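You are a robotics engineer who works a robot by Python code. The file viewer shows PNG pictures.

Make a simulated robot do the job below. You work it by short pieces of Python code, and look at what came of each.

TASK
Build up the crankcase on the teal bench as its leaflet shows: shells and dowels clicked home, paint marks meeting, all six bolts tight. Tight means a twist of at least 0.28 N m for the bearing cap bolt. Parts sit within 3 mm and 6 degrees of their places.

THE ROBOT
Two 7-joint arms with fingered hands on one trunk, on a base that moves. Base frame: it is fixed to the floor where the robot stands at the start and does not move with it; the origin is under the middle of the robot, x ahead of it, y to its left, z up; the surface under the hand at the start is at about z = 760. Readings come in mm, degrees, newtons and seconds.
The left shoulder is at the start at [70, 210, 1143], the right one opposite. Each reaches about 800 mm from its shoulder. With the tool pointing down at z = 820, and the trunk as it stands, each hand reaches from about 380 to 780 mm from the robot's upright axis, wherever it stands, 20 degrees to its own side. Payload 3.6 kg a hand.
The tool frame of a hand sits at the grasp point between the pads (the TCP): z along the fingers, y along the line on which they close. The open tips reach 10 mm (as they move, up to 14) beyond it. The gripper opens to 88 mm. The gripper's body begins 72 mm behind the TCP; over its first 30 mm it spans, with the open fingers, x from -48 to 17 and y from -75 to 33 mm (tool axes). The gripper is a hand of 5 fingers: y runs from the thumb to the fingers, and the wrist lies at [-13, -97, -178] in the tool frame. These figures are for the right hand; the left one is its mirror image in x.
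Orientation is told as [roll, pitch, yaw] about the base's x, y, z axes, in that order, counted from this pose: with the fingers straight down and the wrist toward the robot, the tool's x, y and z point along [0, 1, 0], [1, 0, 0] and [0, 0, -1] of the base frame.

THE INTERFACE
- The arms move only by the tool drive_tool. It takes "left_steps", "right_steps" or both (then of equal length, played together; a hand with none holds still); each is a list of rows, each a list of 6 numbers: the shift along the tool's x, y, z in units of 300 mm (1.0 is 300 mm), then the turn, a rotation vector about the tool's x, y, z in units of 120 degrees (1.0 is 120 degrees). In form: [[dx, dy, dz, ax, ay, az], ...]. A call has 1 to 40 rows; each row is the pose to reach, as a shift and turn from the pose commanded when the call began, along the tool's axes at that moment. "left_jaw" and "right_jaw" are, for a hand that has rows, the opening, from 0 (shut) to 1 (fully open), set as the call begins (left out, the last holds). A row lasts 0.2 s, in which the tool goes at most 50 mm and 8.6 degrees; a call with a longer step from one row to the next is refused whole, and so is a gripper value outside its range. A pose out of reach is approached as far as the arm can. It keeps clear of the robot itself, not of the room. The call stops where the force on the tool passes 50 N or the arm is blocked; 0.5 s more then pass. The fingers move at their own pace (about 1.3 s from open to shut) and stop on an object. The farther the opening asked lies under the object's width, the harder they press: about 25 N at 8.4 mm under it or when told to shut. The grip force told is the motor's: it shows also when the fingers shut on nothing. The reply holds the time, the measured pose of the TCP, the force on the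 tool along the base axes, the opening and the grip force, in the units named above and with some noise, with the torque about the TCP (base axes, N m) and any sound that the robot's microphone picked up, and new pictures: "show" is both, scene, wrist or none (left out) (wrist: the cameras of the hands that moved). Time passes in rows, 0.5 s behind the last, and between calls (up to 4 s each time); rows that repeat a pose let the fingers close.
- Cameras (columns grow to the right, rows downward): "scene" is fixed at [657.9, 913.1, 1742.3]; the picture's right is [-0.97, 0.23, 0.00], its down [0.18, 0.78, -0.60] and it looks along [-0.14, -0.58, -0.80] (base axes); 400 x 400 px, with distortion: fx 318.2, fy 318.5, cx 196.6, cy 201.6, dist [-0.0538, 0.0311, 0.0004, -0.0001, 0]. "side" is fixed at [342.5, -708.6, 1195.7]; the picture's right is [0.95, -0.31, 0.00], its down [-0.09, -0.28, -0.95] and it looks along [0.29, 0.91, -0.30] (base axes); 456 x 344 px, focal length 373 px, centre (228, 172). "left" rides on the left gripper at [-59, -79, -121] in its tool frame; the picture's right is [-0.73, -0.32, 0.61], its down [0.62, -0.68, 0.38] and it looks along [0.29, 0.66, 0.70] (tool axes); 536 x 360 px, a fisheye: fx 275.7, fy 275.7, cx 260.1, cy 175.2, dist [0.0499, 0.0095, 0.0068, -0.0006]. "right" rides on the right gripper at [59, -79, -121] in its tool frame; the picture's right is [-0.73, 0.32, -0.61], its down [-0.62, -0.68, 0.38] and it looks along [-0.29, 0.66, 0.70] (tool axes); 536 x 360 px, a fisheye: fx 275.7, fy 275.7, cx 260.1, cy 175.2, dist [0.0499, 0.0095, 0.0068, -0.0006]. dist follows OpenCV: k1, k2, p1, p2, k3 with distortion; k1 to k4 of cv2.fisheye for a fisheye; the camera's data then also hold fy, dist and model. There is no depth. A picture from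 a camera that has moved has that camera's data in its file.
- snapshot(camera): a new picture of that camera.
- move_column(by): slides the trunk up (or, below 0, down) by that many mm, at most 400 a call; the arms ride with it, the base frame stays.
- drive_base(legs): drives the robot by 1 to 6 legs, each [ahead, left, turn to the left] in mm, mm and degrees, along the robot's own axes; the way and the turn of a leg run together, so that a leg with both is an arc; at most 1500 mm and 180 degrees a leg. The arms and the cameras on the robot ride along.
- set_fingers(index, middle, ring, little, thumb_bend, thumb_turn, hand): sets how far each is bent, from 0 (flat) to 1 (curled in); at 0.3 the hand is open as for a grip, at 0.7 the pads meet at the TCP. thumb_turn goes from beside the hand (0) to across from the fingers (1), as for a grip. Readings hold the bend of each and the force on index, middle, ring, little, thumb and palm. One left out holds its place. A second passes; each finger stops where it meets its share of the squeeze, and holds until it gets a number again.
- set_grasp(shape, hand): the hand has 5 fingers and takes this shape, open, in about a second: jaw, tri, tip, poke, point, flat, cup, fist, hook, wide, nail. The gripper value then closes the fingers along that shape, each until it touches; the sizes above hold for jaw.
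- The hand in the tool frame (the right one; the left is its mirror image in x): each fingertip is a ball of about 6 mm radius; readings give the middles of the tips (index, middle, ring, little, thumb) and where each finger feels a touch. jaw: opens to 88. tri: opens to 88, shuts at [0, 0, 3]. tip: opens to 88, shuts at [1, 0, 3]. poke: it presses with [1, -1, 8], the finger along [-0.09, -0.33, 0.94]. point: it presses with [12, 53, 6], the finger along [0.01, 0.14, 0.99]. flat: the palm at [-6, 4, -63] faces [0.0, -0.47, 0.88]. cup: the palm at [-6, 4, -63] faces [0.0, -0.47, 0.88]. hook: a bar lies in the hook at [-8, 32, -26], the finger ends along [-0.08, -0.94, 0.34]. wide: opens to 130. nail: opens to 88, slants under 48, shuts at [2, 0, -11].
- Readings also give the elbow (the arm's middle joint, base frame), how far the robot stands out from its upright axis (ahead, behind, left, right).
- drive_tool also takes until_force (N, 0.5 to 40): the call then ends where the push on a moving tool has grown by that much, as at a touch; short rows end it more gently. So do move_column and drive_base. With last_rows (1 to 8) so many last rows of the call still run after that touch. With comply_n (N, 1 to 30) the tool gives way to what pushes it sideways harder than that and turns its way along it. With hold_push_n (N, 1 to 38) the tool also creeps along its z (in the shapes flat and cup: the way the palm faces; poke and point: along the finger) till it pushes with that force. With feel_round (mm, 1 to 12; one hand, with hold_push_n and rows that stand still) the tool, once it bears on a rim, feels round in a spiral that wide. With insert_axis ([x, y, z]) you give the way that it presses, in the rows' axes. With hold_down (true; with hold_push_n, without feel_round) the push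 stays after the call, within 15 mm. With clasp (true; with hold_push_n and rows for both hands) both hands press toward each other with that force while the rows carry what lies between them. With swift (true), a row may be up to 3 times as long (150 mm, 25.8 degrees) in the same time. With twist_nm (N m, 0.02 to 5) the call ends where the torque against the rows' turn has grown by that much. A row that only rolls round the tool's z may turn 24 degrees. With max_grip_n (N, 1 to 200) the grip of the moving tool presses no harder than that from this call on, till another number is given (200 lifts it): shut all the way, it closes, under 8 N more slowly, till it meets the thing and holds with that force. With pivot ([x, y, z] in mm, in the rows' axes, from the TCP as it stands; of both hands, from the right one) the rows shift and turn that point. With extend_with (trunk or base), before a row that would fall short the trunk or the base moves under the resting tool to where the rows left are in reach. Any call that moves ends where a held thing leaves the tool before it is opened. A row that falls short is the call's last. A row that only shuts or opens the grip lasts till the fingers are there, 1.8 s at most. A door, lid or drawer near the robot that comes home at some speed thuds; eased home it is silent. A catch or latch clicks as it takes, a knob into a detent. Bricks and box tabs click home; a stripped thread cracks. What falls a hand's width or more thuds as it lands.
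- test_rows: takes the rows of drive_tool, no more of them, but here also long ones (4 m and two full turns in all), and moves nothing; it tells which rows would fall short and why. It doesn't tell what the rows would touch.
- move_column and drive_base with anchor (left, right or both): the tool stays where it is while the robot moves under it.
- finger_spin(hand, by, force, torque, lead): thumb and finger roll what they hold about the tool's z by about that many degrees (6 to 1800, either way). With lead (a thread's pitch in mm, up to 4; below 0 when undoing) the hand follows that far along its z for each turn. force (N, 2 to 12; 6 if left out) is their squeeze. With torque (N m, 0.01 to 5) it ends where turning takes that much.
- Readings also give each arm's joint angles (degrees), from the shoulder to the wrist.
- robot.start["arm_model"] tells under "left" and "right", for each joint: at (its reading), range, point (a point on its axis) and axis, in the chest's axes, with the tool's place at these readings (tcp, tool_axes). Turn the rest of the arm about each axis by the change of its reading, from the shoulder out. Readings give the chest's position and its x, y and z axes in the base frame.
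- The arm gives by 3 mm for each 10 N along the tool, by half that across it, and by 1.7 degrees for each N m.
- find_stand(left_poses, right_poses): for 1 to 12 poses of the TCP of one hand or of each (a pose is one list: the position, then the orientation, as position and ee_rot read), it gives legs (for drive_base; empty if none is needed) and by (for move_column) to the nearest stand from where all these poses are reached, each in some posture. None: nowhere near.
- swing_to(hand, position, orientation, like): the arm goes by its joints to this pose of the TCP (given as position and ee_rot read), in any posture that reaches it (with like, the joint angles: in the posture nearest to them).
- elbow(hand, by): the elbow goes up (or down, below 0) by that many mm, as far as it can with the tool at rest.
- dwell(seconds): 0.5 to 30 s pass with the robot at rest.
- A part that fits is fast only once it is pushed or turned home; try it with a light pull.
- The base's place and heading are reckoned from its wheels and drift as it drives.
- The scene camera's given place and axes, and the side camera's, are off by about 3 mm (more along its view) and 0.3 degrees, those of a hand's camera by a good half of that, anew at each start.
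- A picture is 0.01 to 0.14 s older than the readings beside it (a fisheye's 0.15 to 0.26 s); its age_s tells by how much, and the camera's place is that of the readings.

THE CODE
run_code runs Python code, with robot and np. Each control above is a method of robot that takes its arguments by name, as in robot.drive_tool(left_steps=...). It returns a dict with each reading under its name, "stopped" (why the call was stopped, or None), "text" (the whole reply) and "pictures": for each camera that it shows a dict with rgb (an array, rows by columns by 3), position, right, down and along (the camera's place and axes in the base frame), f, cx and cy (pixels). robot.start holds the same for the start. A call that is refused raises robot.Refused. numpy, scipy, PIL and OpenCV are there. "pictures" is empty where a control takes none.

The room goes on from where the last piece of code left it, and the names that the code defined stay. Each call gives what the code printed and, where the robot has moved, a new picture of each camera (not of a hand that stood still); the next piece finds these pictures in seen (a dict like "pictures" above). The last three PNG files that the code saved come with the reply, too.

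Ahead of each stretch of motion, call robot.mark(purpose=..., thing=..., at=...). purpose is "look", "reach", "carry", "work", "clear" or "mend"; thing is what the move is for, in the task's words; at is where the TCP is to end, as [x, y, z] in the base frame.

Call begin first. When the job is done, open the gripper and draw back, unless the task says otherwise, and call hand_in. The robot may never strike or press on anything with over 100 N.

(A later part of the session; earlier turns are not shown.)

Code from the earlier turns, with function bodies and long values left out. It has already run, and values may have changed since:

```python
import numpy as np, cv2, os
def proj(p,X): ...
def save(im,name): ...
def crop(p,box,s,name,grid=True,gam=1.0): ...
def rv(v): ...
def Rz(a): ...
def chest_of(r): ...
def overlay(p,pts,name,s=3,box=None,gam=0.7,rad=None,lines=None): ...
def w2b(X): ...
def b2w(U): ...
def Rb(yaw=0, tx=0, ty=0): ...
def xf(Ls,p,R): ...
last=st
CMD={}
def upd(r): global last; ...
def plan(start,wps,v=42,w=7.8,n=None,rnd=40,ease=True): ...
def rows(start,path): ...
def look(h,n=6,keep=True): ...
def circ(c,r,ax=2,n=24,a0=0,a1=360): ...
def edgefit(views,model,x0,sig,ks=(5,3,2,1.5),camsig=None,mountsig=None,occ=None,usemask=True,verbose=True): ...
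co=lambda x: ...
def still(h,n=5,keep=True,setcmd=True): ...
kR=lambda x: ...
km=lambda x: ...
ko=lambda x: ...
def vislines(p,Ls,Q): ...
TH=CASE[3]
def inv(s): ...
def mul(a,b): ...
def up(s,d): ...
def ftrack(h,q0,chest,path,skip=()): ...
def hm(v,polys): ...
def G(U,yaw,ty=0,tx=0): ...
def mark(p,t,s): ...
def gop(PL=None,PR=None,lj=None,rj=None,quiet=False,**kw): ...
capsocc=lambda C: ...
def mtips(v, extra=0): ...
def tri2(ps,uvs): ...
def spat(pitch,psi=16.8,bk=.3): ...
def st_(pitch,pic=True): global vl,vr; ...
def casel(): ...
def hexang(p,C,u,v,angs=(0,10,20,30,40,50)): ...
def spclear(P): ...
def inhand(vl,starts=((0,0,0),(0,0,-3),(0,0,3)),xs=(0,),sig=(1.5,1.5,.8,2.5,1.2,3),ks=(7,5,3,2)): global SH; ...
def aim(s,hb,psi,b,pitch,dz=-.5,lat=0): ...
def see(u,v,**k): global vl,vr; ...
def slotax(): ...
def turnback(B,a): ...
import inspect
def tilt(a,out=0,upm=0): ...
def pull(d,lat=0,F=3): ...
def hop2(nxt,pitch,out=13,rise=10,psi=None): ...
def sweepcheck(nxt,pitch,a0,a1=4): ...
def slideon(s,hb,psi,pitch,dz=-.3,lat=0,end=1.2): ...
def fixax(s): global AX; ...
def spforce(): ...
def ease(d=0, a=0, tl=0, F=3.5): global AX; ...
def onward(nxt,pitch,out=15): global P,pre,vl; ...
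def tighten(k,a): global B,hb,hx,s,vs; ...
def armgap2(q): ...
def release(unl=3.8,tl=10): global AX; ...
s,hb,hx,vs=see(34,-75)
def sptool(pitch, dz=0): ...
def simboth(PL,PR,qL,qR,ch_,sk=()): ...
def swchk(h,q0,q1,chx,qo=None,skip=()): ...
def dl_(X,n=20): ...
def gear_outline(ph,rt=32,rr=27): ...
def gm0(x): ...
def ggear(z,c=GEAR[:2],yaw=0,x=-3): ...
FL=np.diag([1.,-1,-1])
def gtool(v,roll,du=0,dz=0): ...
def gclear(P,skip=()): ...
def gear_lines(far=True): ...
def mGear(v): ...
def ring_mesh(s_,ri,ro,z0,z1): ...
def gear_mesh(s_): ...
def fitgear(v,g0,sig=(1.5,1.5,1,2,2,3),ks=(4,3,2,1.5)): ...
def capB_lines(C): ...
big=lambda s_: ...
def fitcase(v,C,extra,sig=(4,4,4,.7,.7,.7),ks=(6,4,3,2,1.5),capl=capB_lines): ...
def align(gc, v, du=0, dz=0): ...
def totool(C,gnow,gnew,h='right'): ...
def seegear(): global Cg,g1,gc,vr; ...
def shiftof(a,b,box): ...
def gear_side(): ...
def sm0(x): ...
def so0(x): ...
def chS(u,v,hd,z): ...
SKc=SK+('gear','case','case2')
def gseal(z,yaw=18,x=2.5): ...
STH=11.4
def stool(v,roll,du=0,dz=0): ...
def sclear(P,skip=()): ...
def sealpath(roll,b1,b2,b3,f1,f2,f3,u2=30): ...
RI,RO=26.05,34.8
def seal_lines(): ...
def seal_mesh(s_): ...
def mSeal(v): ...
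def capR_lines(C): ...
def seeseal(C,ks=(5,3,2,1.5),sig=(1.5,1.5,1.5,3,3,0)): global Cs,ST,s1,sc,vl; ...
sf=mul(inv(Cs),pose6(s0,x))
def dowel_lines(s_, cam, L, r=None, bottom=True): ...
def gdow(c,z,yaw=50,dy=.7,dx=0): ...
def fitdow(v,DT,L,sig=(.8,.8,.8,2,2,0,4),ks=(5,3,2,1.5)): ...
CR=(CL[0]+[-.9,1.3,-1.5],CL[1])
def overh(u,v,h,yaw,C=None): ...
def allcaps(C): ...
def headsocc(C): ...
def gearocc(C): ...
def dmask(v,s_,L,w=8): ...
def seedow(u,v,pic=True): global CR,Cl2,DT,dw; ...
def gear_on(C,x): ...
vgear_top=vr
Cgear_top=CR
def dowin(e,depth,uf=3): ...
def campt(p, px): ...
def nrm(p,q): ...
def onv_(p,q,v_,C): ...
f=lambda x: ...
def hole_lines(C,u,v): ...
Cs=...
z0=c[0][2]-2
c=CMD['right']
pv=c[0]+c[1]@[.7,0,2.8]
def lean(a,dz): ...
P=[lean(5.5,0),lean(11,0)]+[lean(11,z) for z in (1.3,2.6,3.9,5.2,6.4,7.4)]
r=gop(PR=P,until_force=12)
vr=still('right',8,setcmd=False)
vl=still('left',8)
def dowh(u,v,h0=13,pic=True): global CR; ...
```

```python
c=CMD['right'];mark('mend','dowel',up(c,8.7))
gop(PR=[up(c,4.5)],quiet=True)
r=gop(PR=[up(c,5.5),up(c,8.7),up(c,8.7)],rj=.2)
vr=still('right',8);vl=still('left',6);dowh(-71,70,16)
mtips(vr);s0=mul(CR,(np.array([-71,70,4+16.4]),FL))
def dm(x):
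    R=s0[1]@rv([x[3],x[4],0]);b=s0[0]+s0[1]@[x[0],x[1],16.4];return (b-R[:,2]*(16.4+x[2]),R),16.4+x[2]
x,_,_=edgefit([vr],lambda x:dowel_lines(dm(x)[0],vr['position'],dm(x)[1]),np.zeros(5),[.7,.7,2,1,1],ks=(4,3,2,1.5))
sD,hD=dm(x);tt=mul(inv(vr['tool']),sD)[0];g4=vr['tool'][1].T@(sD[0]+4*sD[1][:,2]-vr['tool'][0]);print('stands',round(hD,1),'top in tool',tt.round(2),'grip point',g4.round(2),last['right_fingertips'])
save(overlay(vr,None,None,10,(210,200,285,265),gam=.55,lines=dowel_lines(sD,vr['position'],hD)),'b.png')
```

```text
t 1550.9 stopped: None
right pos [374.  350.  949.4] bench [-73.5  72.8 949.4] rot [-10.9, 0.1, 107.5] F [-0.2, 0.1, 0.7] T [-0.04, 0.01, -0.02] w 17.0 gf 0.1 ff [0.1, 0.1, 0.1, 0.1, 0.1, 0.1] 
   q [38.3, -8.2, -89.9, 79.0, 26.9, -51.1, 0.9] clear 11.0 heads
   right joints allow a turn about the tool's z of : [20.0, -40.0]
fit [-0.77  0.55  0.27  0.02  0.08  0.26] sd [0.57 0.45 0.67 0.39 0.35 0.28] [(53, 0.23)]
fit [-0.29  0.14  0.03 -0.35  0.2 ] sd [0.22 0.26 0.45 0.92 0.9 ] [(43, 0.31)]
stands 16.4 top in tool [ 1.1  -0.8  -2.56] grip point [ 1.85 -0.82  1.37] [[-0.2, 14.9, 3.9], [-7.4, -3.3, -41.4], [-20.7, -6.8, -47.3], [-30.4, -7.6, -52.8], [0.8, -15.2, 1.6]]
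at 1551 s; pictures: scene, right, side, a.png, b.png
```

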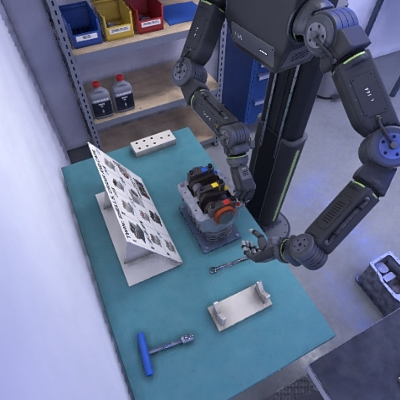

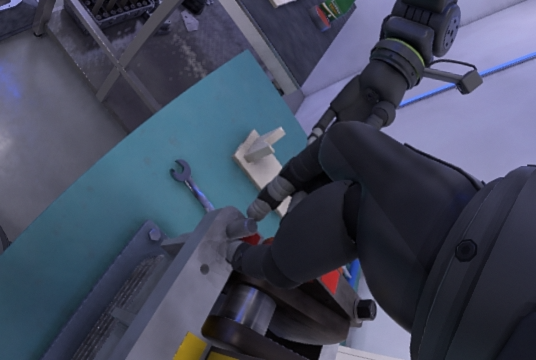

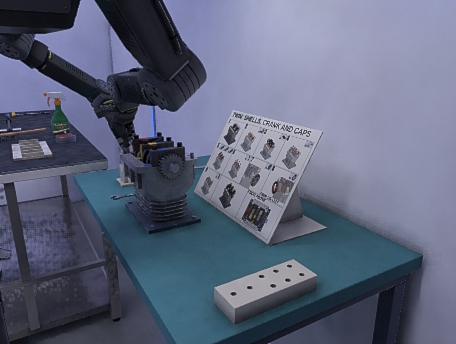

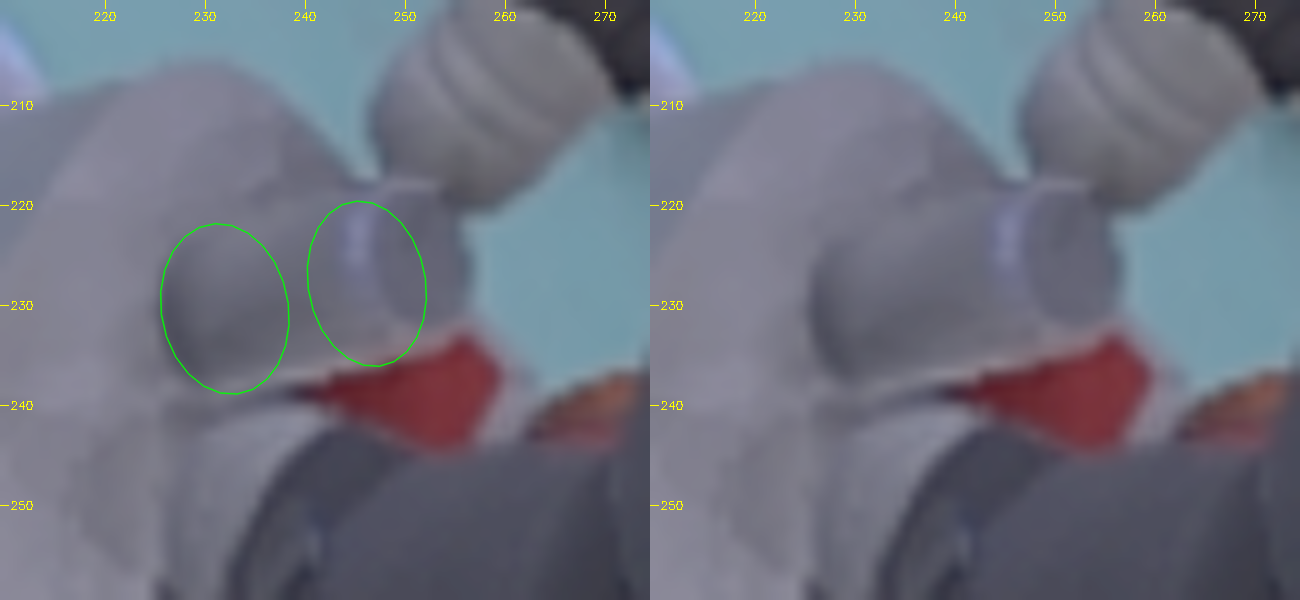

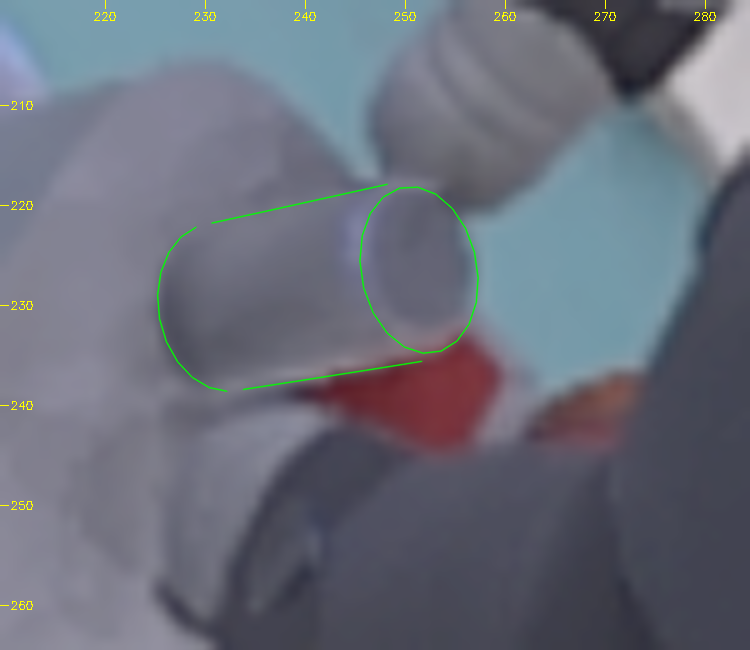

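```python
c=CMD['right'];g=(c[0]+c[1]@(g4-[.7,-.4,2.8]),c[1]);mark('work','dowel',up(g,-4.5))
r=gop(PR=[g]*5,rj=0,max_grip_n=21)
for i in range(9):
    F=np.array(r.get('right_mean force',r['right_force']));c=CMD['right']
    d=np.r_[np.clip(F[:2]*.3,-.6,.6),-1.6];t=(c[0]+d,c[1])
    r=upd(robot.drive_tool(right_steps=rows(c,[t,t,t])));CMD['right']=t
    print(i,r['right_mean force'],r['right_position'],r['right_finger forces'],r.get('heard'))
    if r.get('heard') or r['right_mean force'][2]>17: break
```

```text
t 1553.1 stopped: None
right pos [373.  349.5 950.1] bench [-74.6  72.5 950.1] rot [-10.9, 0.0, 107.5] F [0.6, 1.4, -0.9] T [0.04, 0.0, 0.03] w 6.0 gf 20.6 ff [18.9, 0.0, 0.0, 0.1, 17.7, 0.0] 
   q [38.2, -7.9, -89.9, 79.7, 26.6, -51.3, 1.1] clear 11.0 heads
   left_mean force : [-0.15, -0.11, 0.04]
   right_mean force : [0.47, 0.93, -0.07]
   right_touch : [[1.1, 6.0, 3.2], None, None, None, [0.7, -3.8, 2.1]]
   right joints allow a turn about the tool's z of : [20.0, -40.0]
0 [-0.37, 1.25, 0.96] [373.1, 349.6, 949.7] [19.2, 0.0, 0.1, 0.1, 18.6, 0.0] None
1 [1.42, -0.58, 3.76] [372.2, 350.3, 949.8] [18.9, 0.0, 0.0, 0.1, 19.6, 0.1] None
2 [0.64, -0.07, 7.34] [373.3, 350.0, 947.5] [19.7, 0.0, 0.0, 0.1, 19.9, 0.1] None
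3 [0.2, -0.6, 9.01] [373.6, 350.7, 946.7] [19.8, 0.0, 0.0, 0.0, 20.7, 0.1] None
4 [0.11, 0.41, 8.29] [374.0, 350.7, 945.0] [20.3, 0.1, 0.0, 0.0, 20.2, 0.0] snap
at 1557 s; pictures: scene, right, side
```

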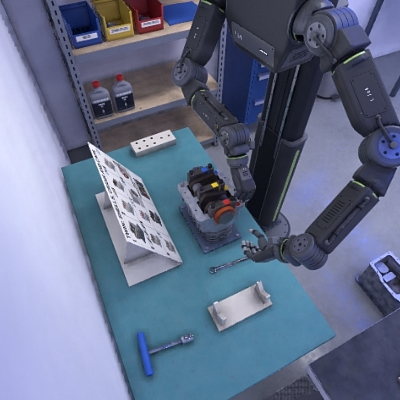

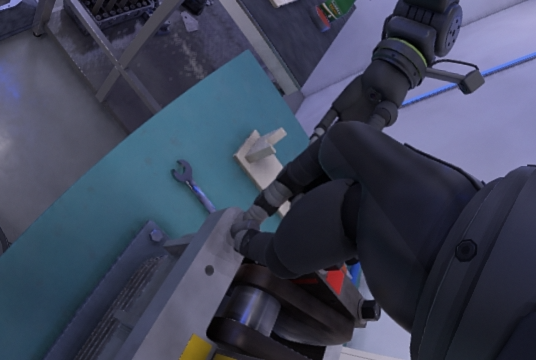

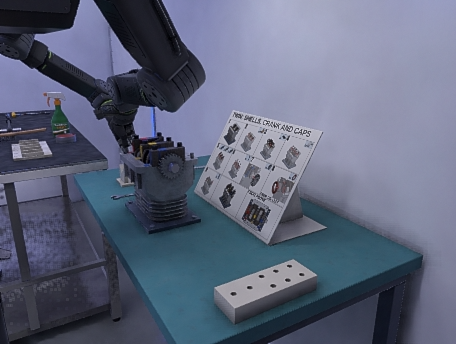

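```python
c=CMD['right'];t=up(c,7.3);mark('work','dowel',t)
r=upd(robot.drive_tool(right_steps=rows(c,[up(c,4),t,t,t])));CMD['right']=t
print(r['right_mean force'],r['right_position'],r.get('heard'),r['right_finger forces'])
```

```text
[1.63, 1.99, -0.26] [374.3, 351.1, 947.7] None [18.5, 0.0, 0.0, 0.1, 17.2, 0.0]
at 1558 s; pictures: scene, side
```

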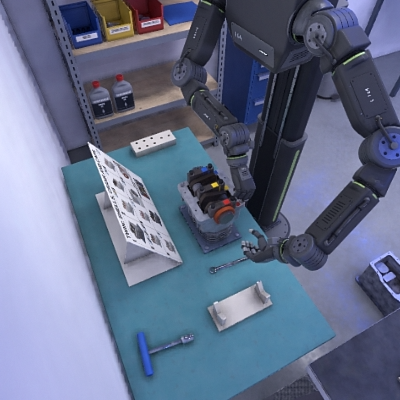

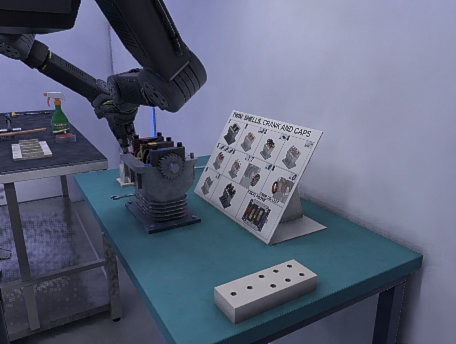

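```python
vr=still('right',8,setcmd=False);print(last['right_mean force'],last['right_position'],last.get('heard'))
if last['right_mean force'][2]>-4:
    c=CMD['right'];t=up(c,min(2.2,(5.5+last['right_mean force'][2])*.45));r=upd(robot.drive_tool(right_steps=rows(c,[t,t,t])));CMD['right']=t
    vr=still('right',8,setcmd=False);print(last['right_mean force'],last['right_position'],r.get('heard'))
dowh(-71,70,12)
```

```text
[1.62, 2.63, -0.55] [374.4, 351.0, 947.9] None
[1.47, 2.27, -3.04] [375.5, 349.8, 948.9] None
fit [ 1.43  0.05 -0.61 -0.1  -0.05  0.28] sd [0.54 0.39 0.63 0.4  0.34 0.23] [(54, 0.19)]
at 1560 s; pictures: scene, side, a.png
```

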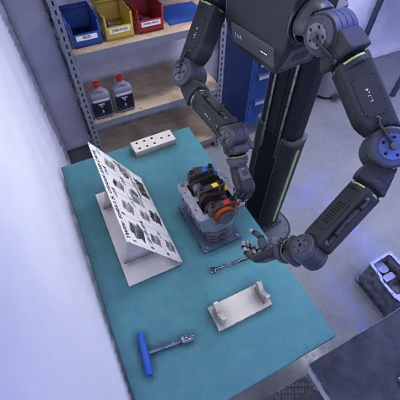

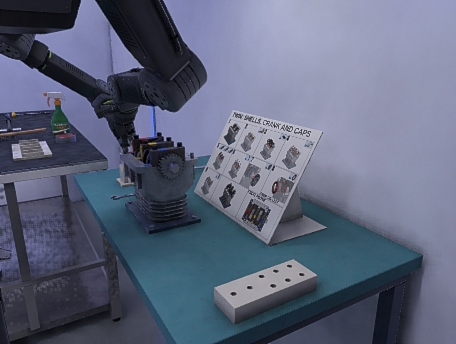

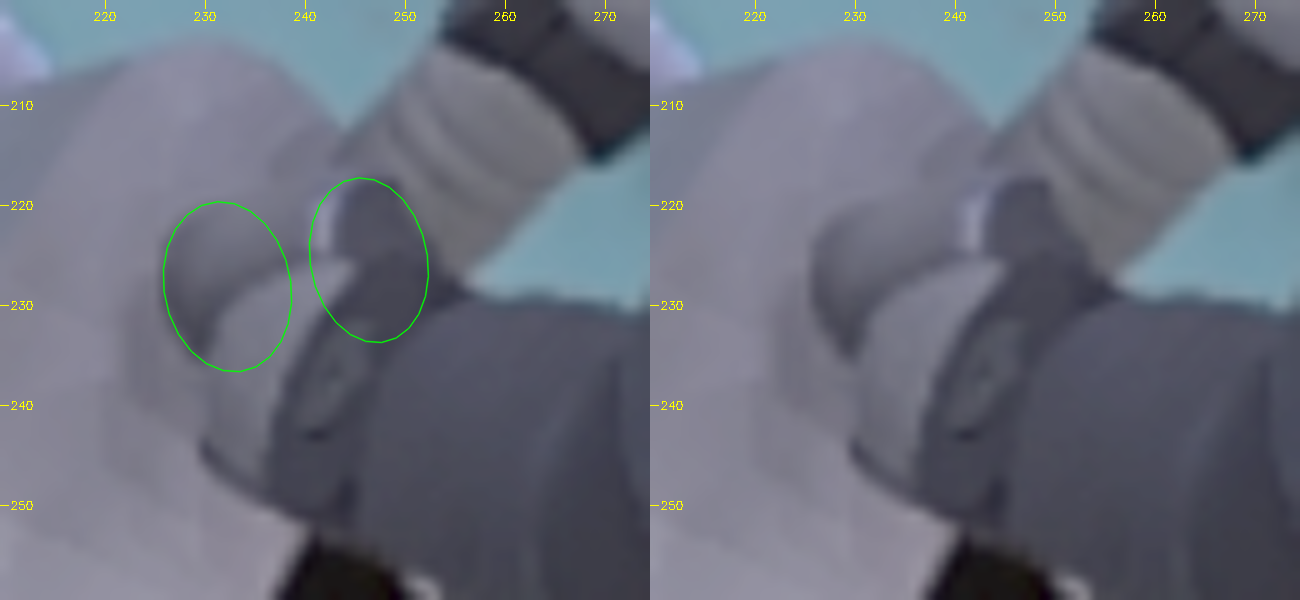

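```python
c=CMD['right'];ch=chest_of(last);c0_=up(c,-1)
W=[(c[0]+Rz(TH)@[-6,0,40],c[1]),(b2w([-100,10,1012]),Rb(90,0,-6)),G([-75,-175,1020],68)]
P=[c0_,c0_]+plan(c0_,W,rnd=30);a=ftrack('right',last['right_joint angles'],ch,P,('case','case2'));print({k:v for k,v in a.items() if k!='Q'})
tx=robot.test_rows(right_steps=rows(c,P))['text'];assert tx.startswith('every') and a['hc']>8,tx
mark('clear','dowel',P[-1]);r=gop(PR=P,rj=.5,max_grip_n=200)
vr=still('right',8);vl=still('left',8)
crop(vr,(0,0,330,300),4,'a.png',gam=.7);crop(vl,(300,140,490,350),6,'b.png',gam=.65);
```

```text
{'q': array([ 28.,  38., -78., 135.,  20., -66.,  26.]), 'jm': 9, 'c': 43, 'hc': 12, 'err': np.float64(0.6), 'n': 11}
t 1562.8 stopped: None
right pos [ 426.2  107.5 1023. ] bench [ -74.6 -175.3 1023. ] rot [-0.2, -0.1, 80.3] F [-0.5, 0.0, -0.1] T [0.0, -0.02, 0.04] w 44.4 gf 0.1 ff [0.0, 0.1, 0.0, 0.0, 0.0, 0.0] 
   q [28.4, 38.1, -77.7, 134.5, 19.9, -66.7, 26.6] clear 42.0 self
   right joints allow a turn about the tool's z of : [20.0, -250.0]
at 1563 s; pictures: scene, right, side, a.png, b.png
```

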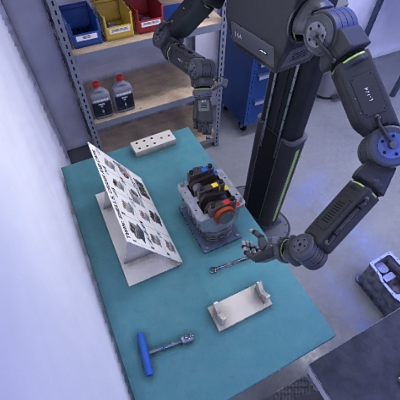

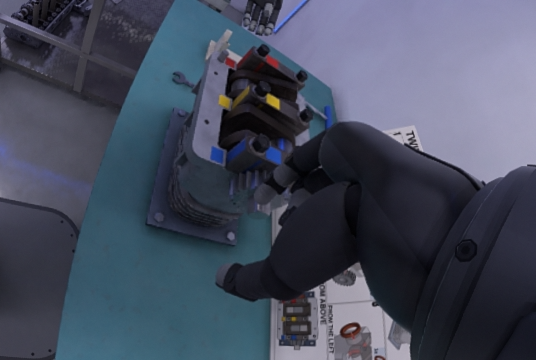

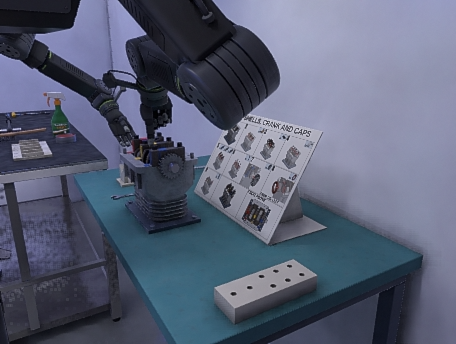

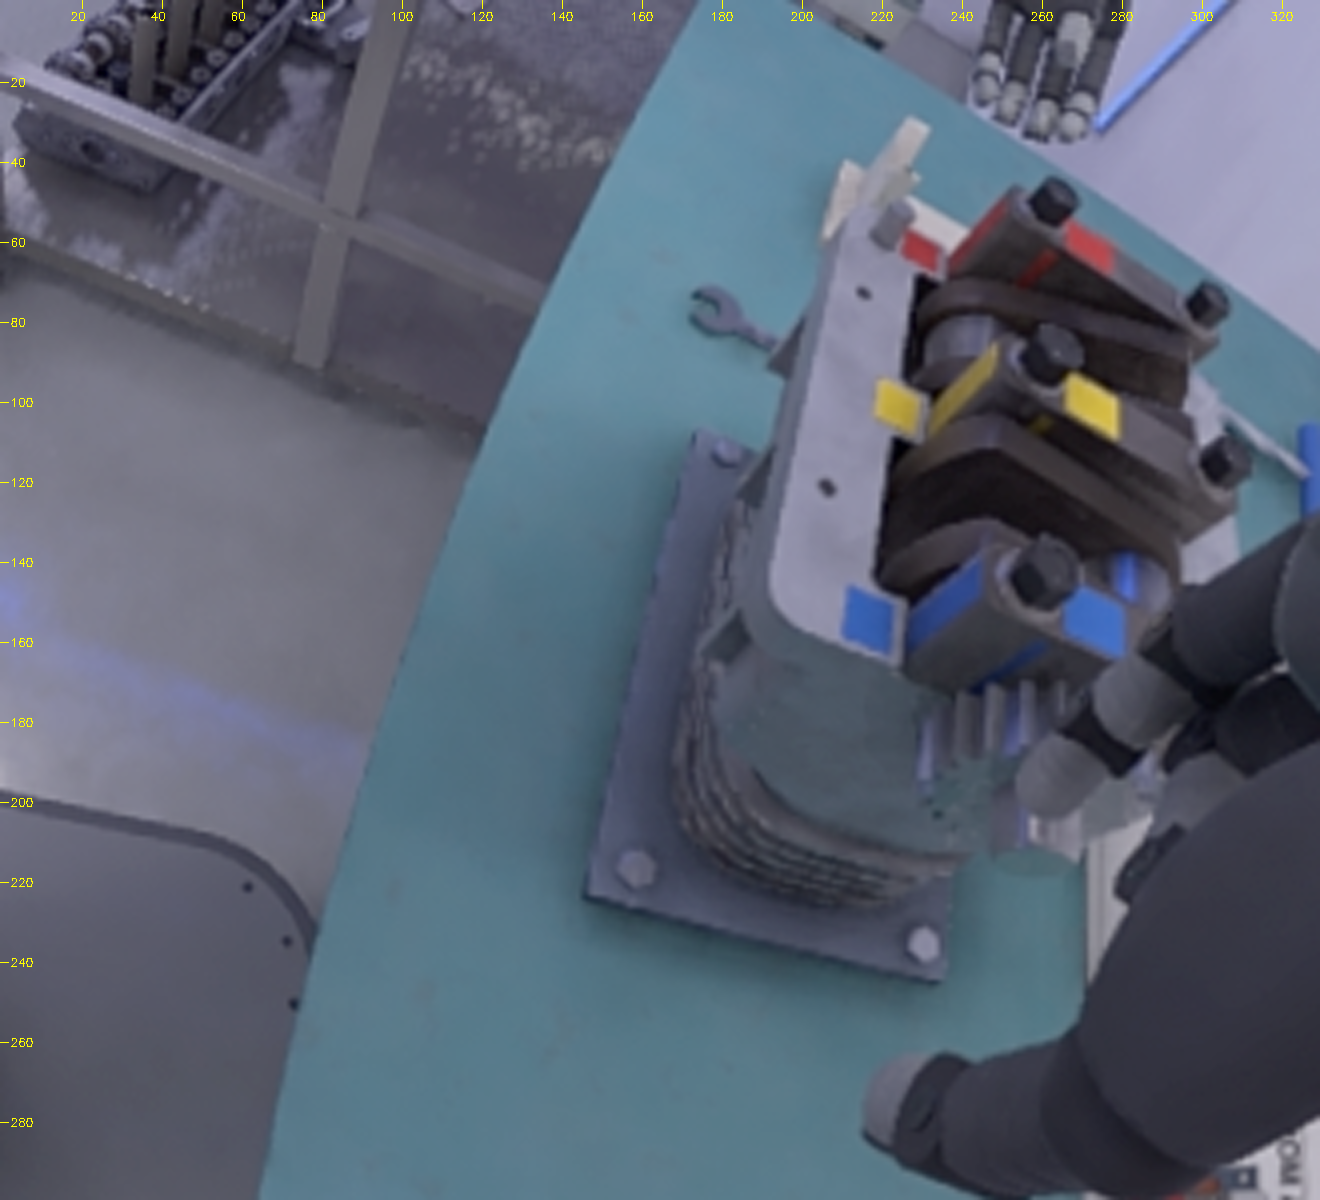

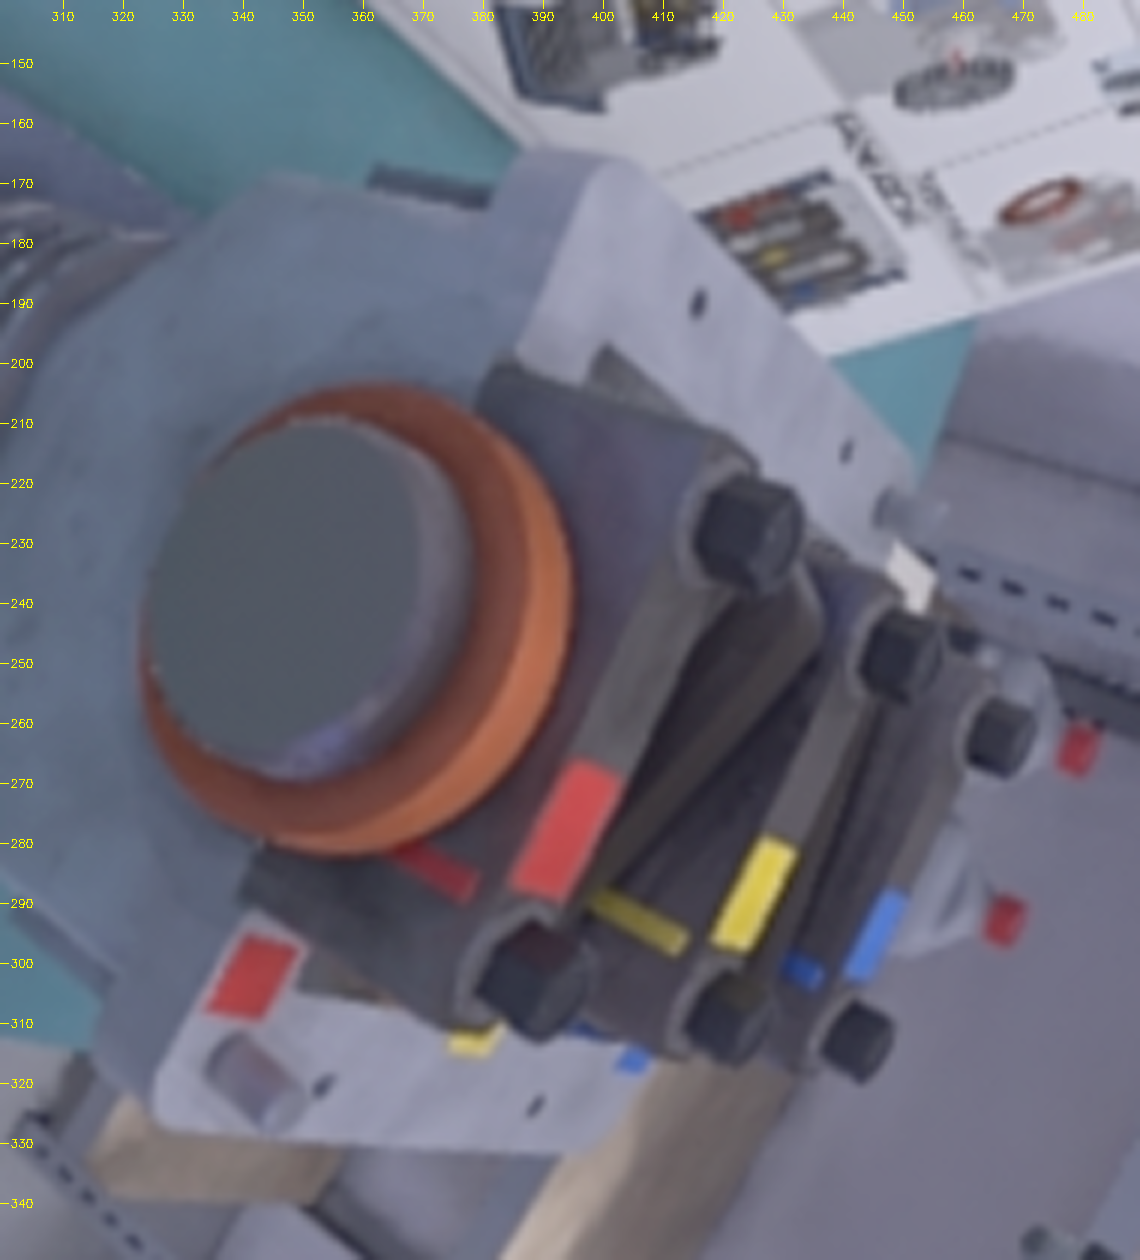

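```python
hm(vl,[[(0,100),(200,112),(245,150),(280,195),(262,225),(300,250),(300,285),(215,300),(150,360),(0,360)]])
Cs=fitcase(vl,(Cs[0],Rz(TH+.2)),[ring_mesh(mul(Cs,sf),0,RO+1,-11,STH),headsocc(Cs)],ks=(4,3,2,1.5),sig=(3,3,3,.5,.5,.5),capl=capR_lines)
mtips(vr);CR=fitcase(vr,(CR[0],Rz(TH+.3)),[headsocc(CR),gearocc(CR)],sig=(3,3,3,.5,.5,.5),ks=(6,4,3,2,1.5),capl=allcaps)
for v_,C,(u,v) in ((vl,Cs,(-71,70)),(vl,Cs,(71,-70)),(vr,CR,(-71,70))):
    dm=lambda x:(mul(C,(np.array([u+x[0],v+x[1],4+x[2]]),FL)),x[2])
    x,_,_=edgefit([v_],lambda x:dowel_lines(dm(x)[0],v_['position'],dm(x)[1]),[0,0,12.5],[.6,.6,3],ks=(3,2,1.5))
ov=lambda v_,C,bx,s_:overlay(v_,None,None,s_,bx,gam=.6,lines=sum([dowel_lines(mul(C,(np.array([u,v,16.]),FL)),v_['position'],12) for u,v in ((-71,70),(71,-70))],[])+xf(seal_lines(),*mul(C,sf))+xf([circ([0,q,0],32.4,1,40,0,180) for q in (-89,-106.3)],*C))
save(np.hstack([ov(vl,Cs,(310,190,470,340),4.4),np.pad(ov(vr,CR,(190,40,310,220),3.6),((0,12),(0,0),(0,0)))]),'a.png')
```

```text
fit [ 0.25  0.14 -0.12  0.63 -0.45  0.24] sd [0.16 0.52 0.3  0.15 0.15 0.13] [(183, 0.26)]
fit [-1.86  0.07 -0.69 -0.23 -0.32  0.25] sd [0.43 0.67 0.51 0.19 0.27 0.15] [(234, 0.27)]
fit [-0.26  0.23 14.38] sd [0.22 0.41 0.41] [(50, 0.24)]
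fit [-0.16 -0.07 13.08] sd [0.31 0.51 0.58] [(49, 0.45)]
fit [-0.15 -0.06 13.74] sd [0.25 0.45 0.49] [(50, 0.16)]
at 1563 s; pictures: a.png
```

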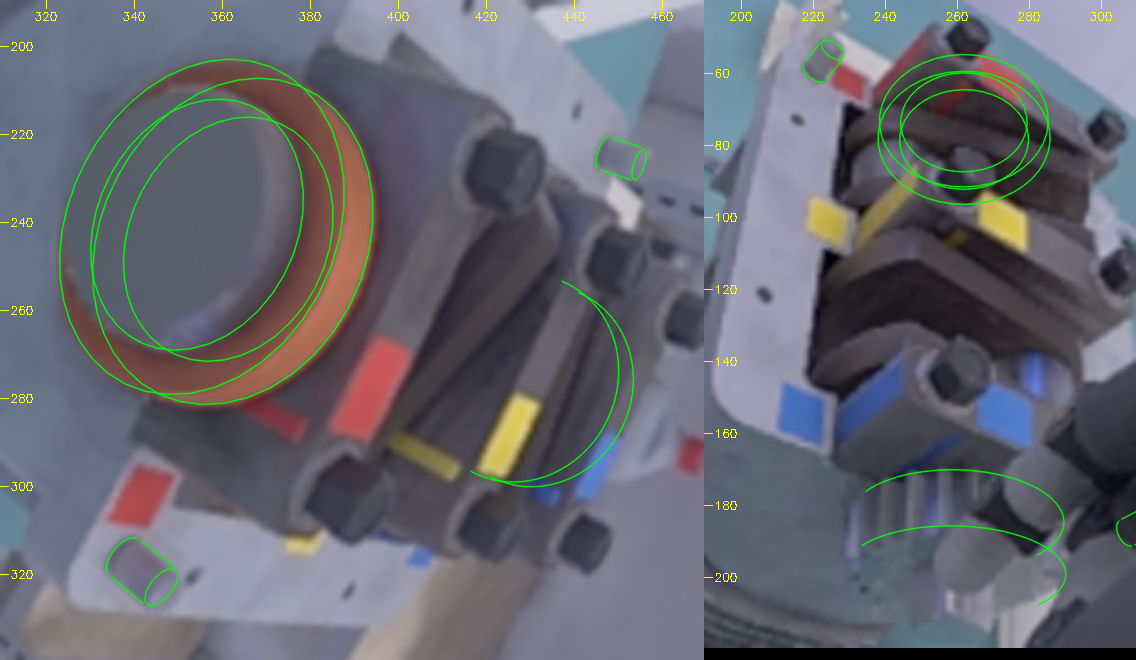

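```python
vl2=look('left',20);vr2=look('right',20)
for a_,b_ in ((vl,vl2),(vr,vr2)): a_['rgb']=b_['rgb'];a_.pop('spl',None)
def dsil(C,u,v,h,cam,ch_=1.0):
    X=np.vstack([circ([u,v,4],5.1,2,40),circ([u,v,4+h-ch_],5,2,40),circ([u,v,4+h],5-ch_,2,40)])@C[1].T+C[0];return X
def zoom(v_,C,u,v,h,r_=13,s_=17):
    X=dsil(C,u,v,h,None);px=proj(v_,X);cx,cy=px.mean(0).round().astype(int);bx=(cx-r_,cy-r_,cx+r_,cy+r_)
    raw=v_['rgb'][bx[1]:bx[3],bx[0]:bx[2]].astype(float);lo,hi=np.percentile(raw,2),np.percentile(raw,99)
    im=cv2.resize(np.clip((raw-lo)/(hi-lo)*255,0,255).astype(np.uint8),None,fx=s_,fy=s_,interpolation=cv2.INTER_CUBIC);im0=im.copy()
    f=lambda p:((p-np.array(bx[:2])+.5)*s_).astype(np.int32)
    cv2.polylines(im,[cv2.convexHull(f(px))],True,(0,255,0),1,cv2.LINE_AA);cv2.polylines(im,[f(px[-41:])],True,(255,255,0),1,cv2.LINE_AA)
    return np.vstack([im,im0])
save(np.hstack([zoom(vl,Cs,-71,70,13),zoom(vl,Cs,71,-70,13),zoom(vr,CR,-71,70,13)]),'a.png')
```

```text
at 1563 s; pictures: a.png
```

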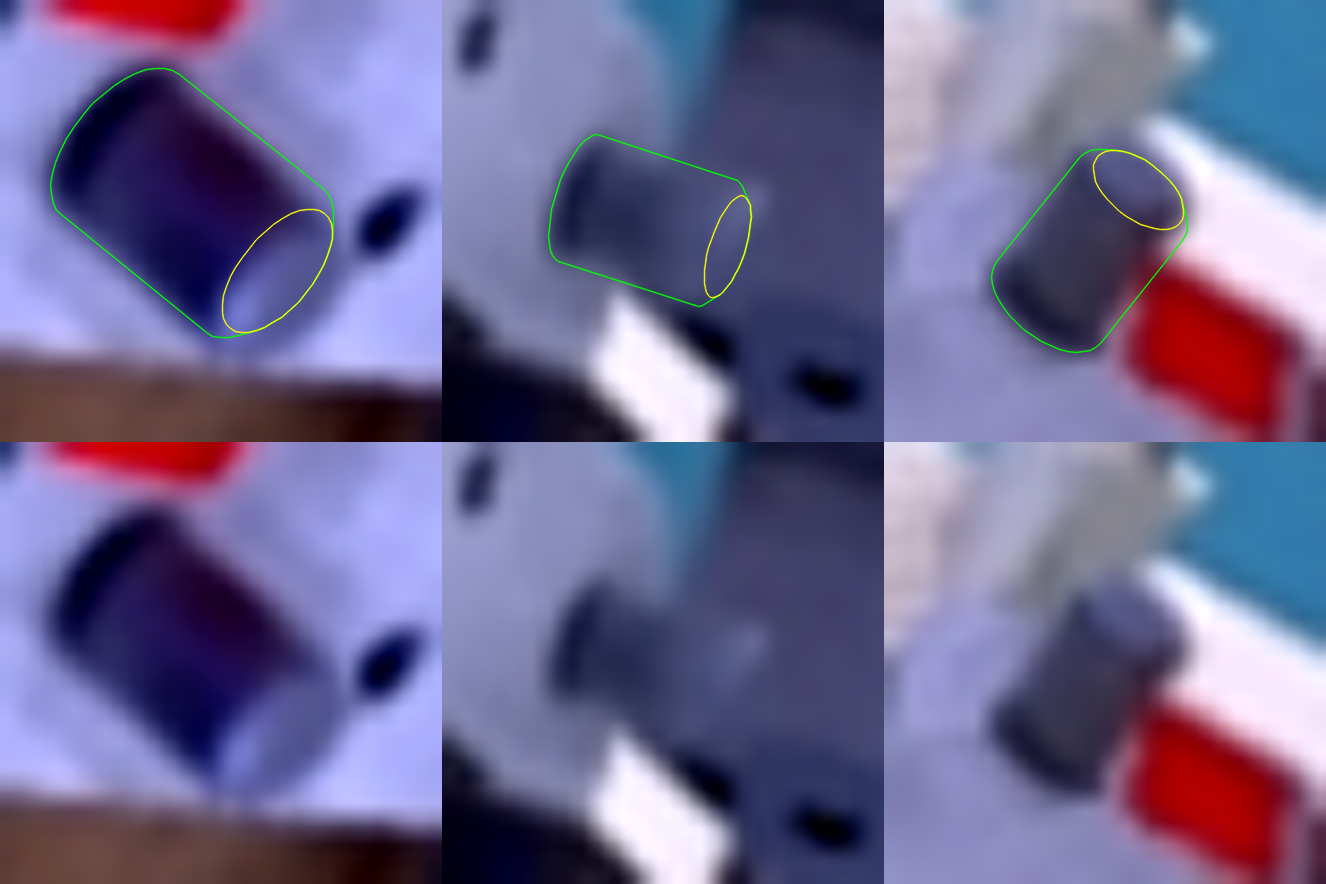

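```python
U=w2b(CR[0]);O=np.concatenate([co(np.r_[CR[0],TH+.3]),capsocc(CR),headsocc(CR),gearocc(CR)])
for p0 in (-4,0,4):
    x,_,_=edgefit([vr],km,np.r_[U,.3,p0,-.3],[.7,1,.7,.2,4,.3],ks=(4,3,2,1.5),occ=lambda x:np.concatenate([ko(x),O]))
a=overlay(vr,None,None,5,(200,50,320,180),gam=.5,lines=vislines(vr,km(x),np.concatenate([ko(x),O])))
save(a,'a.png')
sc0=robot.start['pictures']['scene']['rgb'];sc1=look('scene',6)['rgb'].astype(np.uint8);sd0_=robot.start['pictures']['side']['rgb'];sd1_=look('side',6)['rgb'].astype(np.uint8)
z_=lambda i,b,s_:cv2.resize(i[b[1]:b[3],b[0]:b[2]],None,fx=s_,fy=s_,interpolation=cv2.INTER_CUBIC)
save(np.hstack([z_(sc0,(50,115,340,400),2.3),z_(sc1,(50,115,340,400),2.3)]),'b.png')
save(np.hstack([z_(sd0_,(70,95,430,344),1.9),z_(sd1_,(70,95,430,344),1.9)]),'c.png')
```

```text
fit [-3.4100e+00  2.8800e+00  9.3005e+02  4.2000e-01 -6.3900e+00 -3.5000e-01] sd [0.31 0.43 0.38 0.15 0.48 0.19] [(138, 0.24)]
fit [-3.3900e+00  2.8900e+00  9.3004e+02  4.2000e-01 -6.2900e+00 -3.4000e-01] sd [0.31 0.43 0.38 0.15 0.48 0.19] [(139, 0.23)]
fit [-3.3900e+00  2.9000e+00  9.3004e+02  4.2000e-01 -6.2000e+00 -3.4000e-01] sd [0.31 0.43 0.38 0.15 0.48 0.19] [(139, 0.22)]
at 1563 s; pictures: a.png, b.png, c.png
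```

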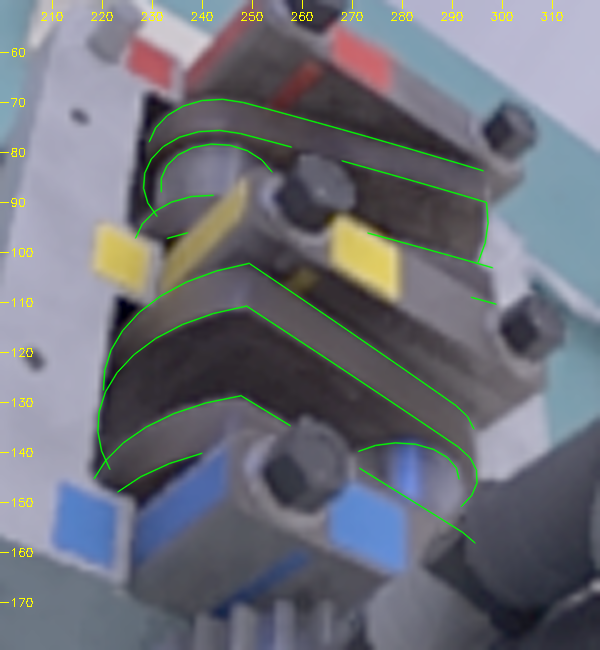

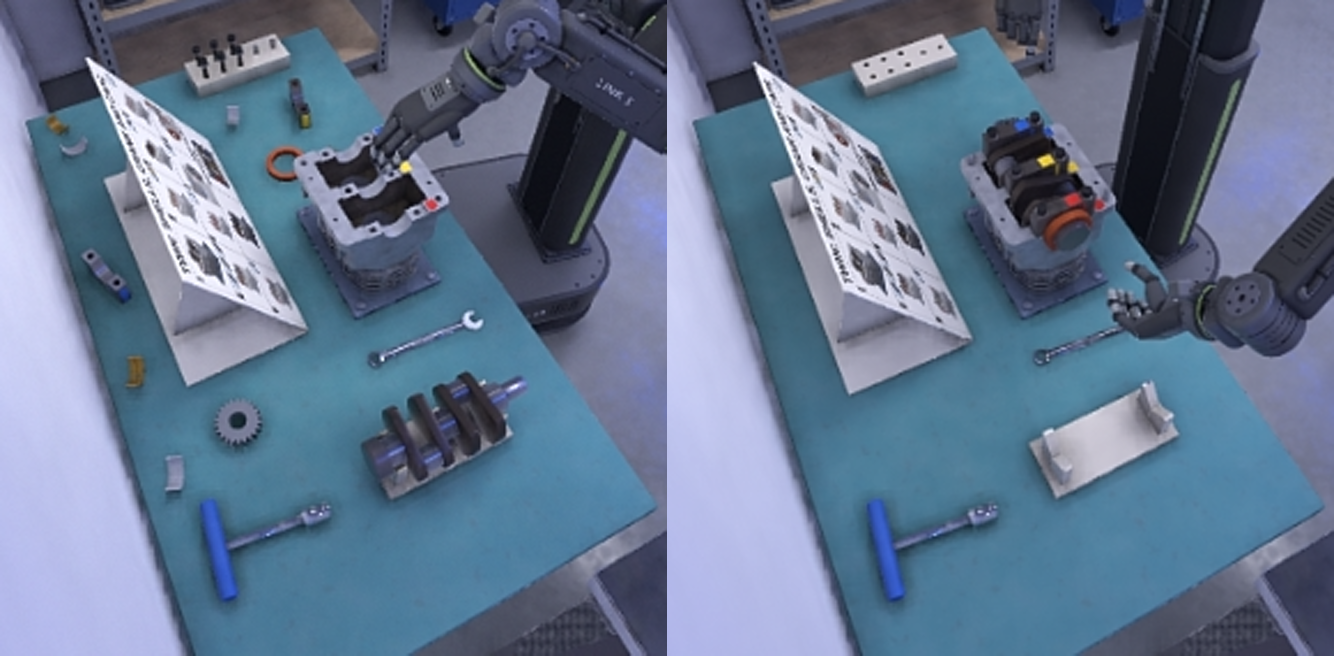

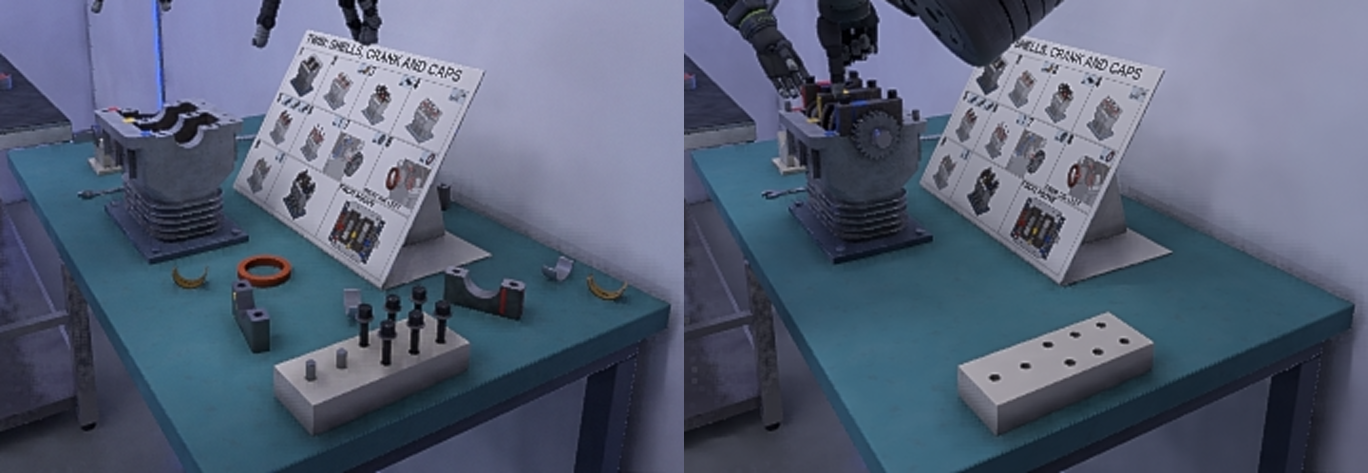

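```python
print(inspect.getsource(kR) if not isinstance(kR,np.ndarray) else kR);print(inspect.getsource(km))
def crankturn(v_,C,p0s=(-6,0),extra=(),name=None,bx=None,s_=4):
    U=w2b(C[0]);yw=np.degrees(np.arctan2(C[1][1,0],C[1][0,0]))-TH;O=np.concatenate([co(np.r_[C[0],TH+yw]),capsocc(C),headsocc(C)]+list(extra))
    for p0 in p0s:
        x,_,_=edgefit([v_],km,np.r_[U,yw,p0,-.3],[.7,1,.7,.2,4,.3],ks=(5,3,2,1.5),occ=lambda x:np.concatenate([ko(x),O]),verbose=False);print('turn',round(x[4],1),(x[:3]-U).round(1))
    if name: overlay(v_,None,name,s_,bx,gam=.5,lines=vislines(v_,km(x),np.concatenate([ko(x),O])))
    return x
print('right, first dowel');crankturn(vgear_top,Cgear_top,name='a.png',bx=(80,10,300,200),s_=5)
print('left, now');crankturn(vl,Cs,name='b.png',bx=(370,190,480,330),s_=7)
print('last bolt, left');v0=vs[0];print(v0['cam'],v0['position'].round(),v0.keys())
```

```text
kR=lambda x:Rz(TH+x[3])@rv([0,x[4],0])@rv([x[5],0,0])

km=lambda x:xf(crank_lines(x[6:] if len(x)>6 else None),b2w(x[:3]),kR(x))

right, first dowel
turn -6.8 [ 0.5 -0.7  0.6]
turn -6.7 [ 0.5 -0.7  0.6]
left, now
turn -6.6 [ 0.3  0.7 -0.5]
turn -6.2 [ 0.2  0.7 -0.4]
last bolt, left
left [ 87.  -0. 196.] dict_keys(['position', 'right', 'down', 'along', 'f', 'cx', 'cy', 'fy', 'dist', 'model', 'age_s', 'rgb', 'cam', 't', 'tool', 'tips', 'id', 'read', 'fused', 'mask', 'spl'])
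at 1563 s; pictures: a.png, b.png
```

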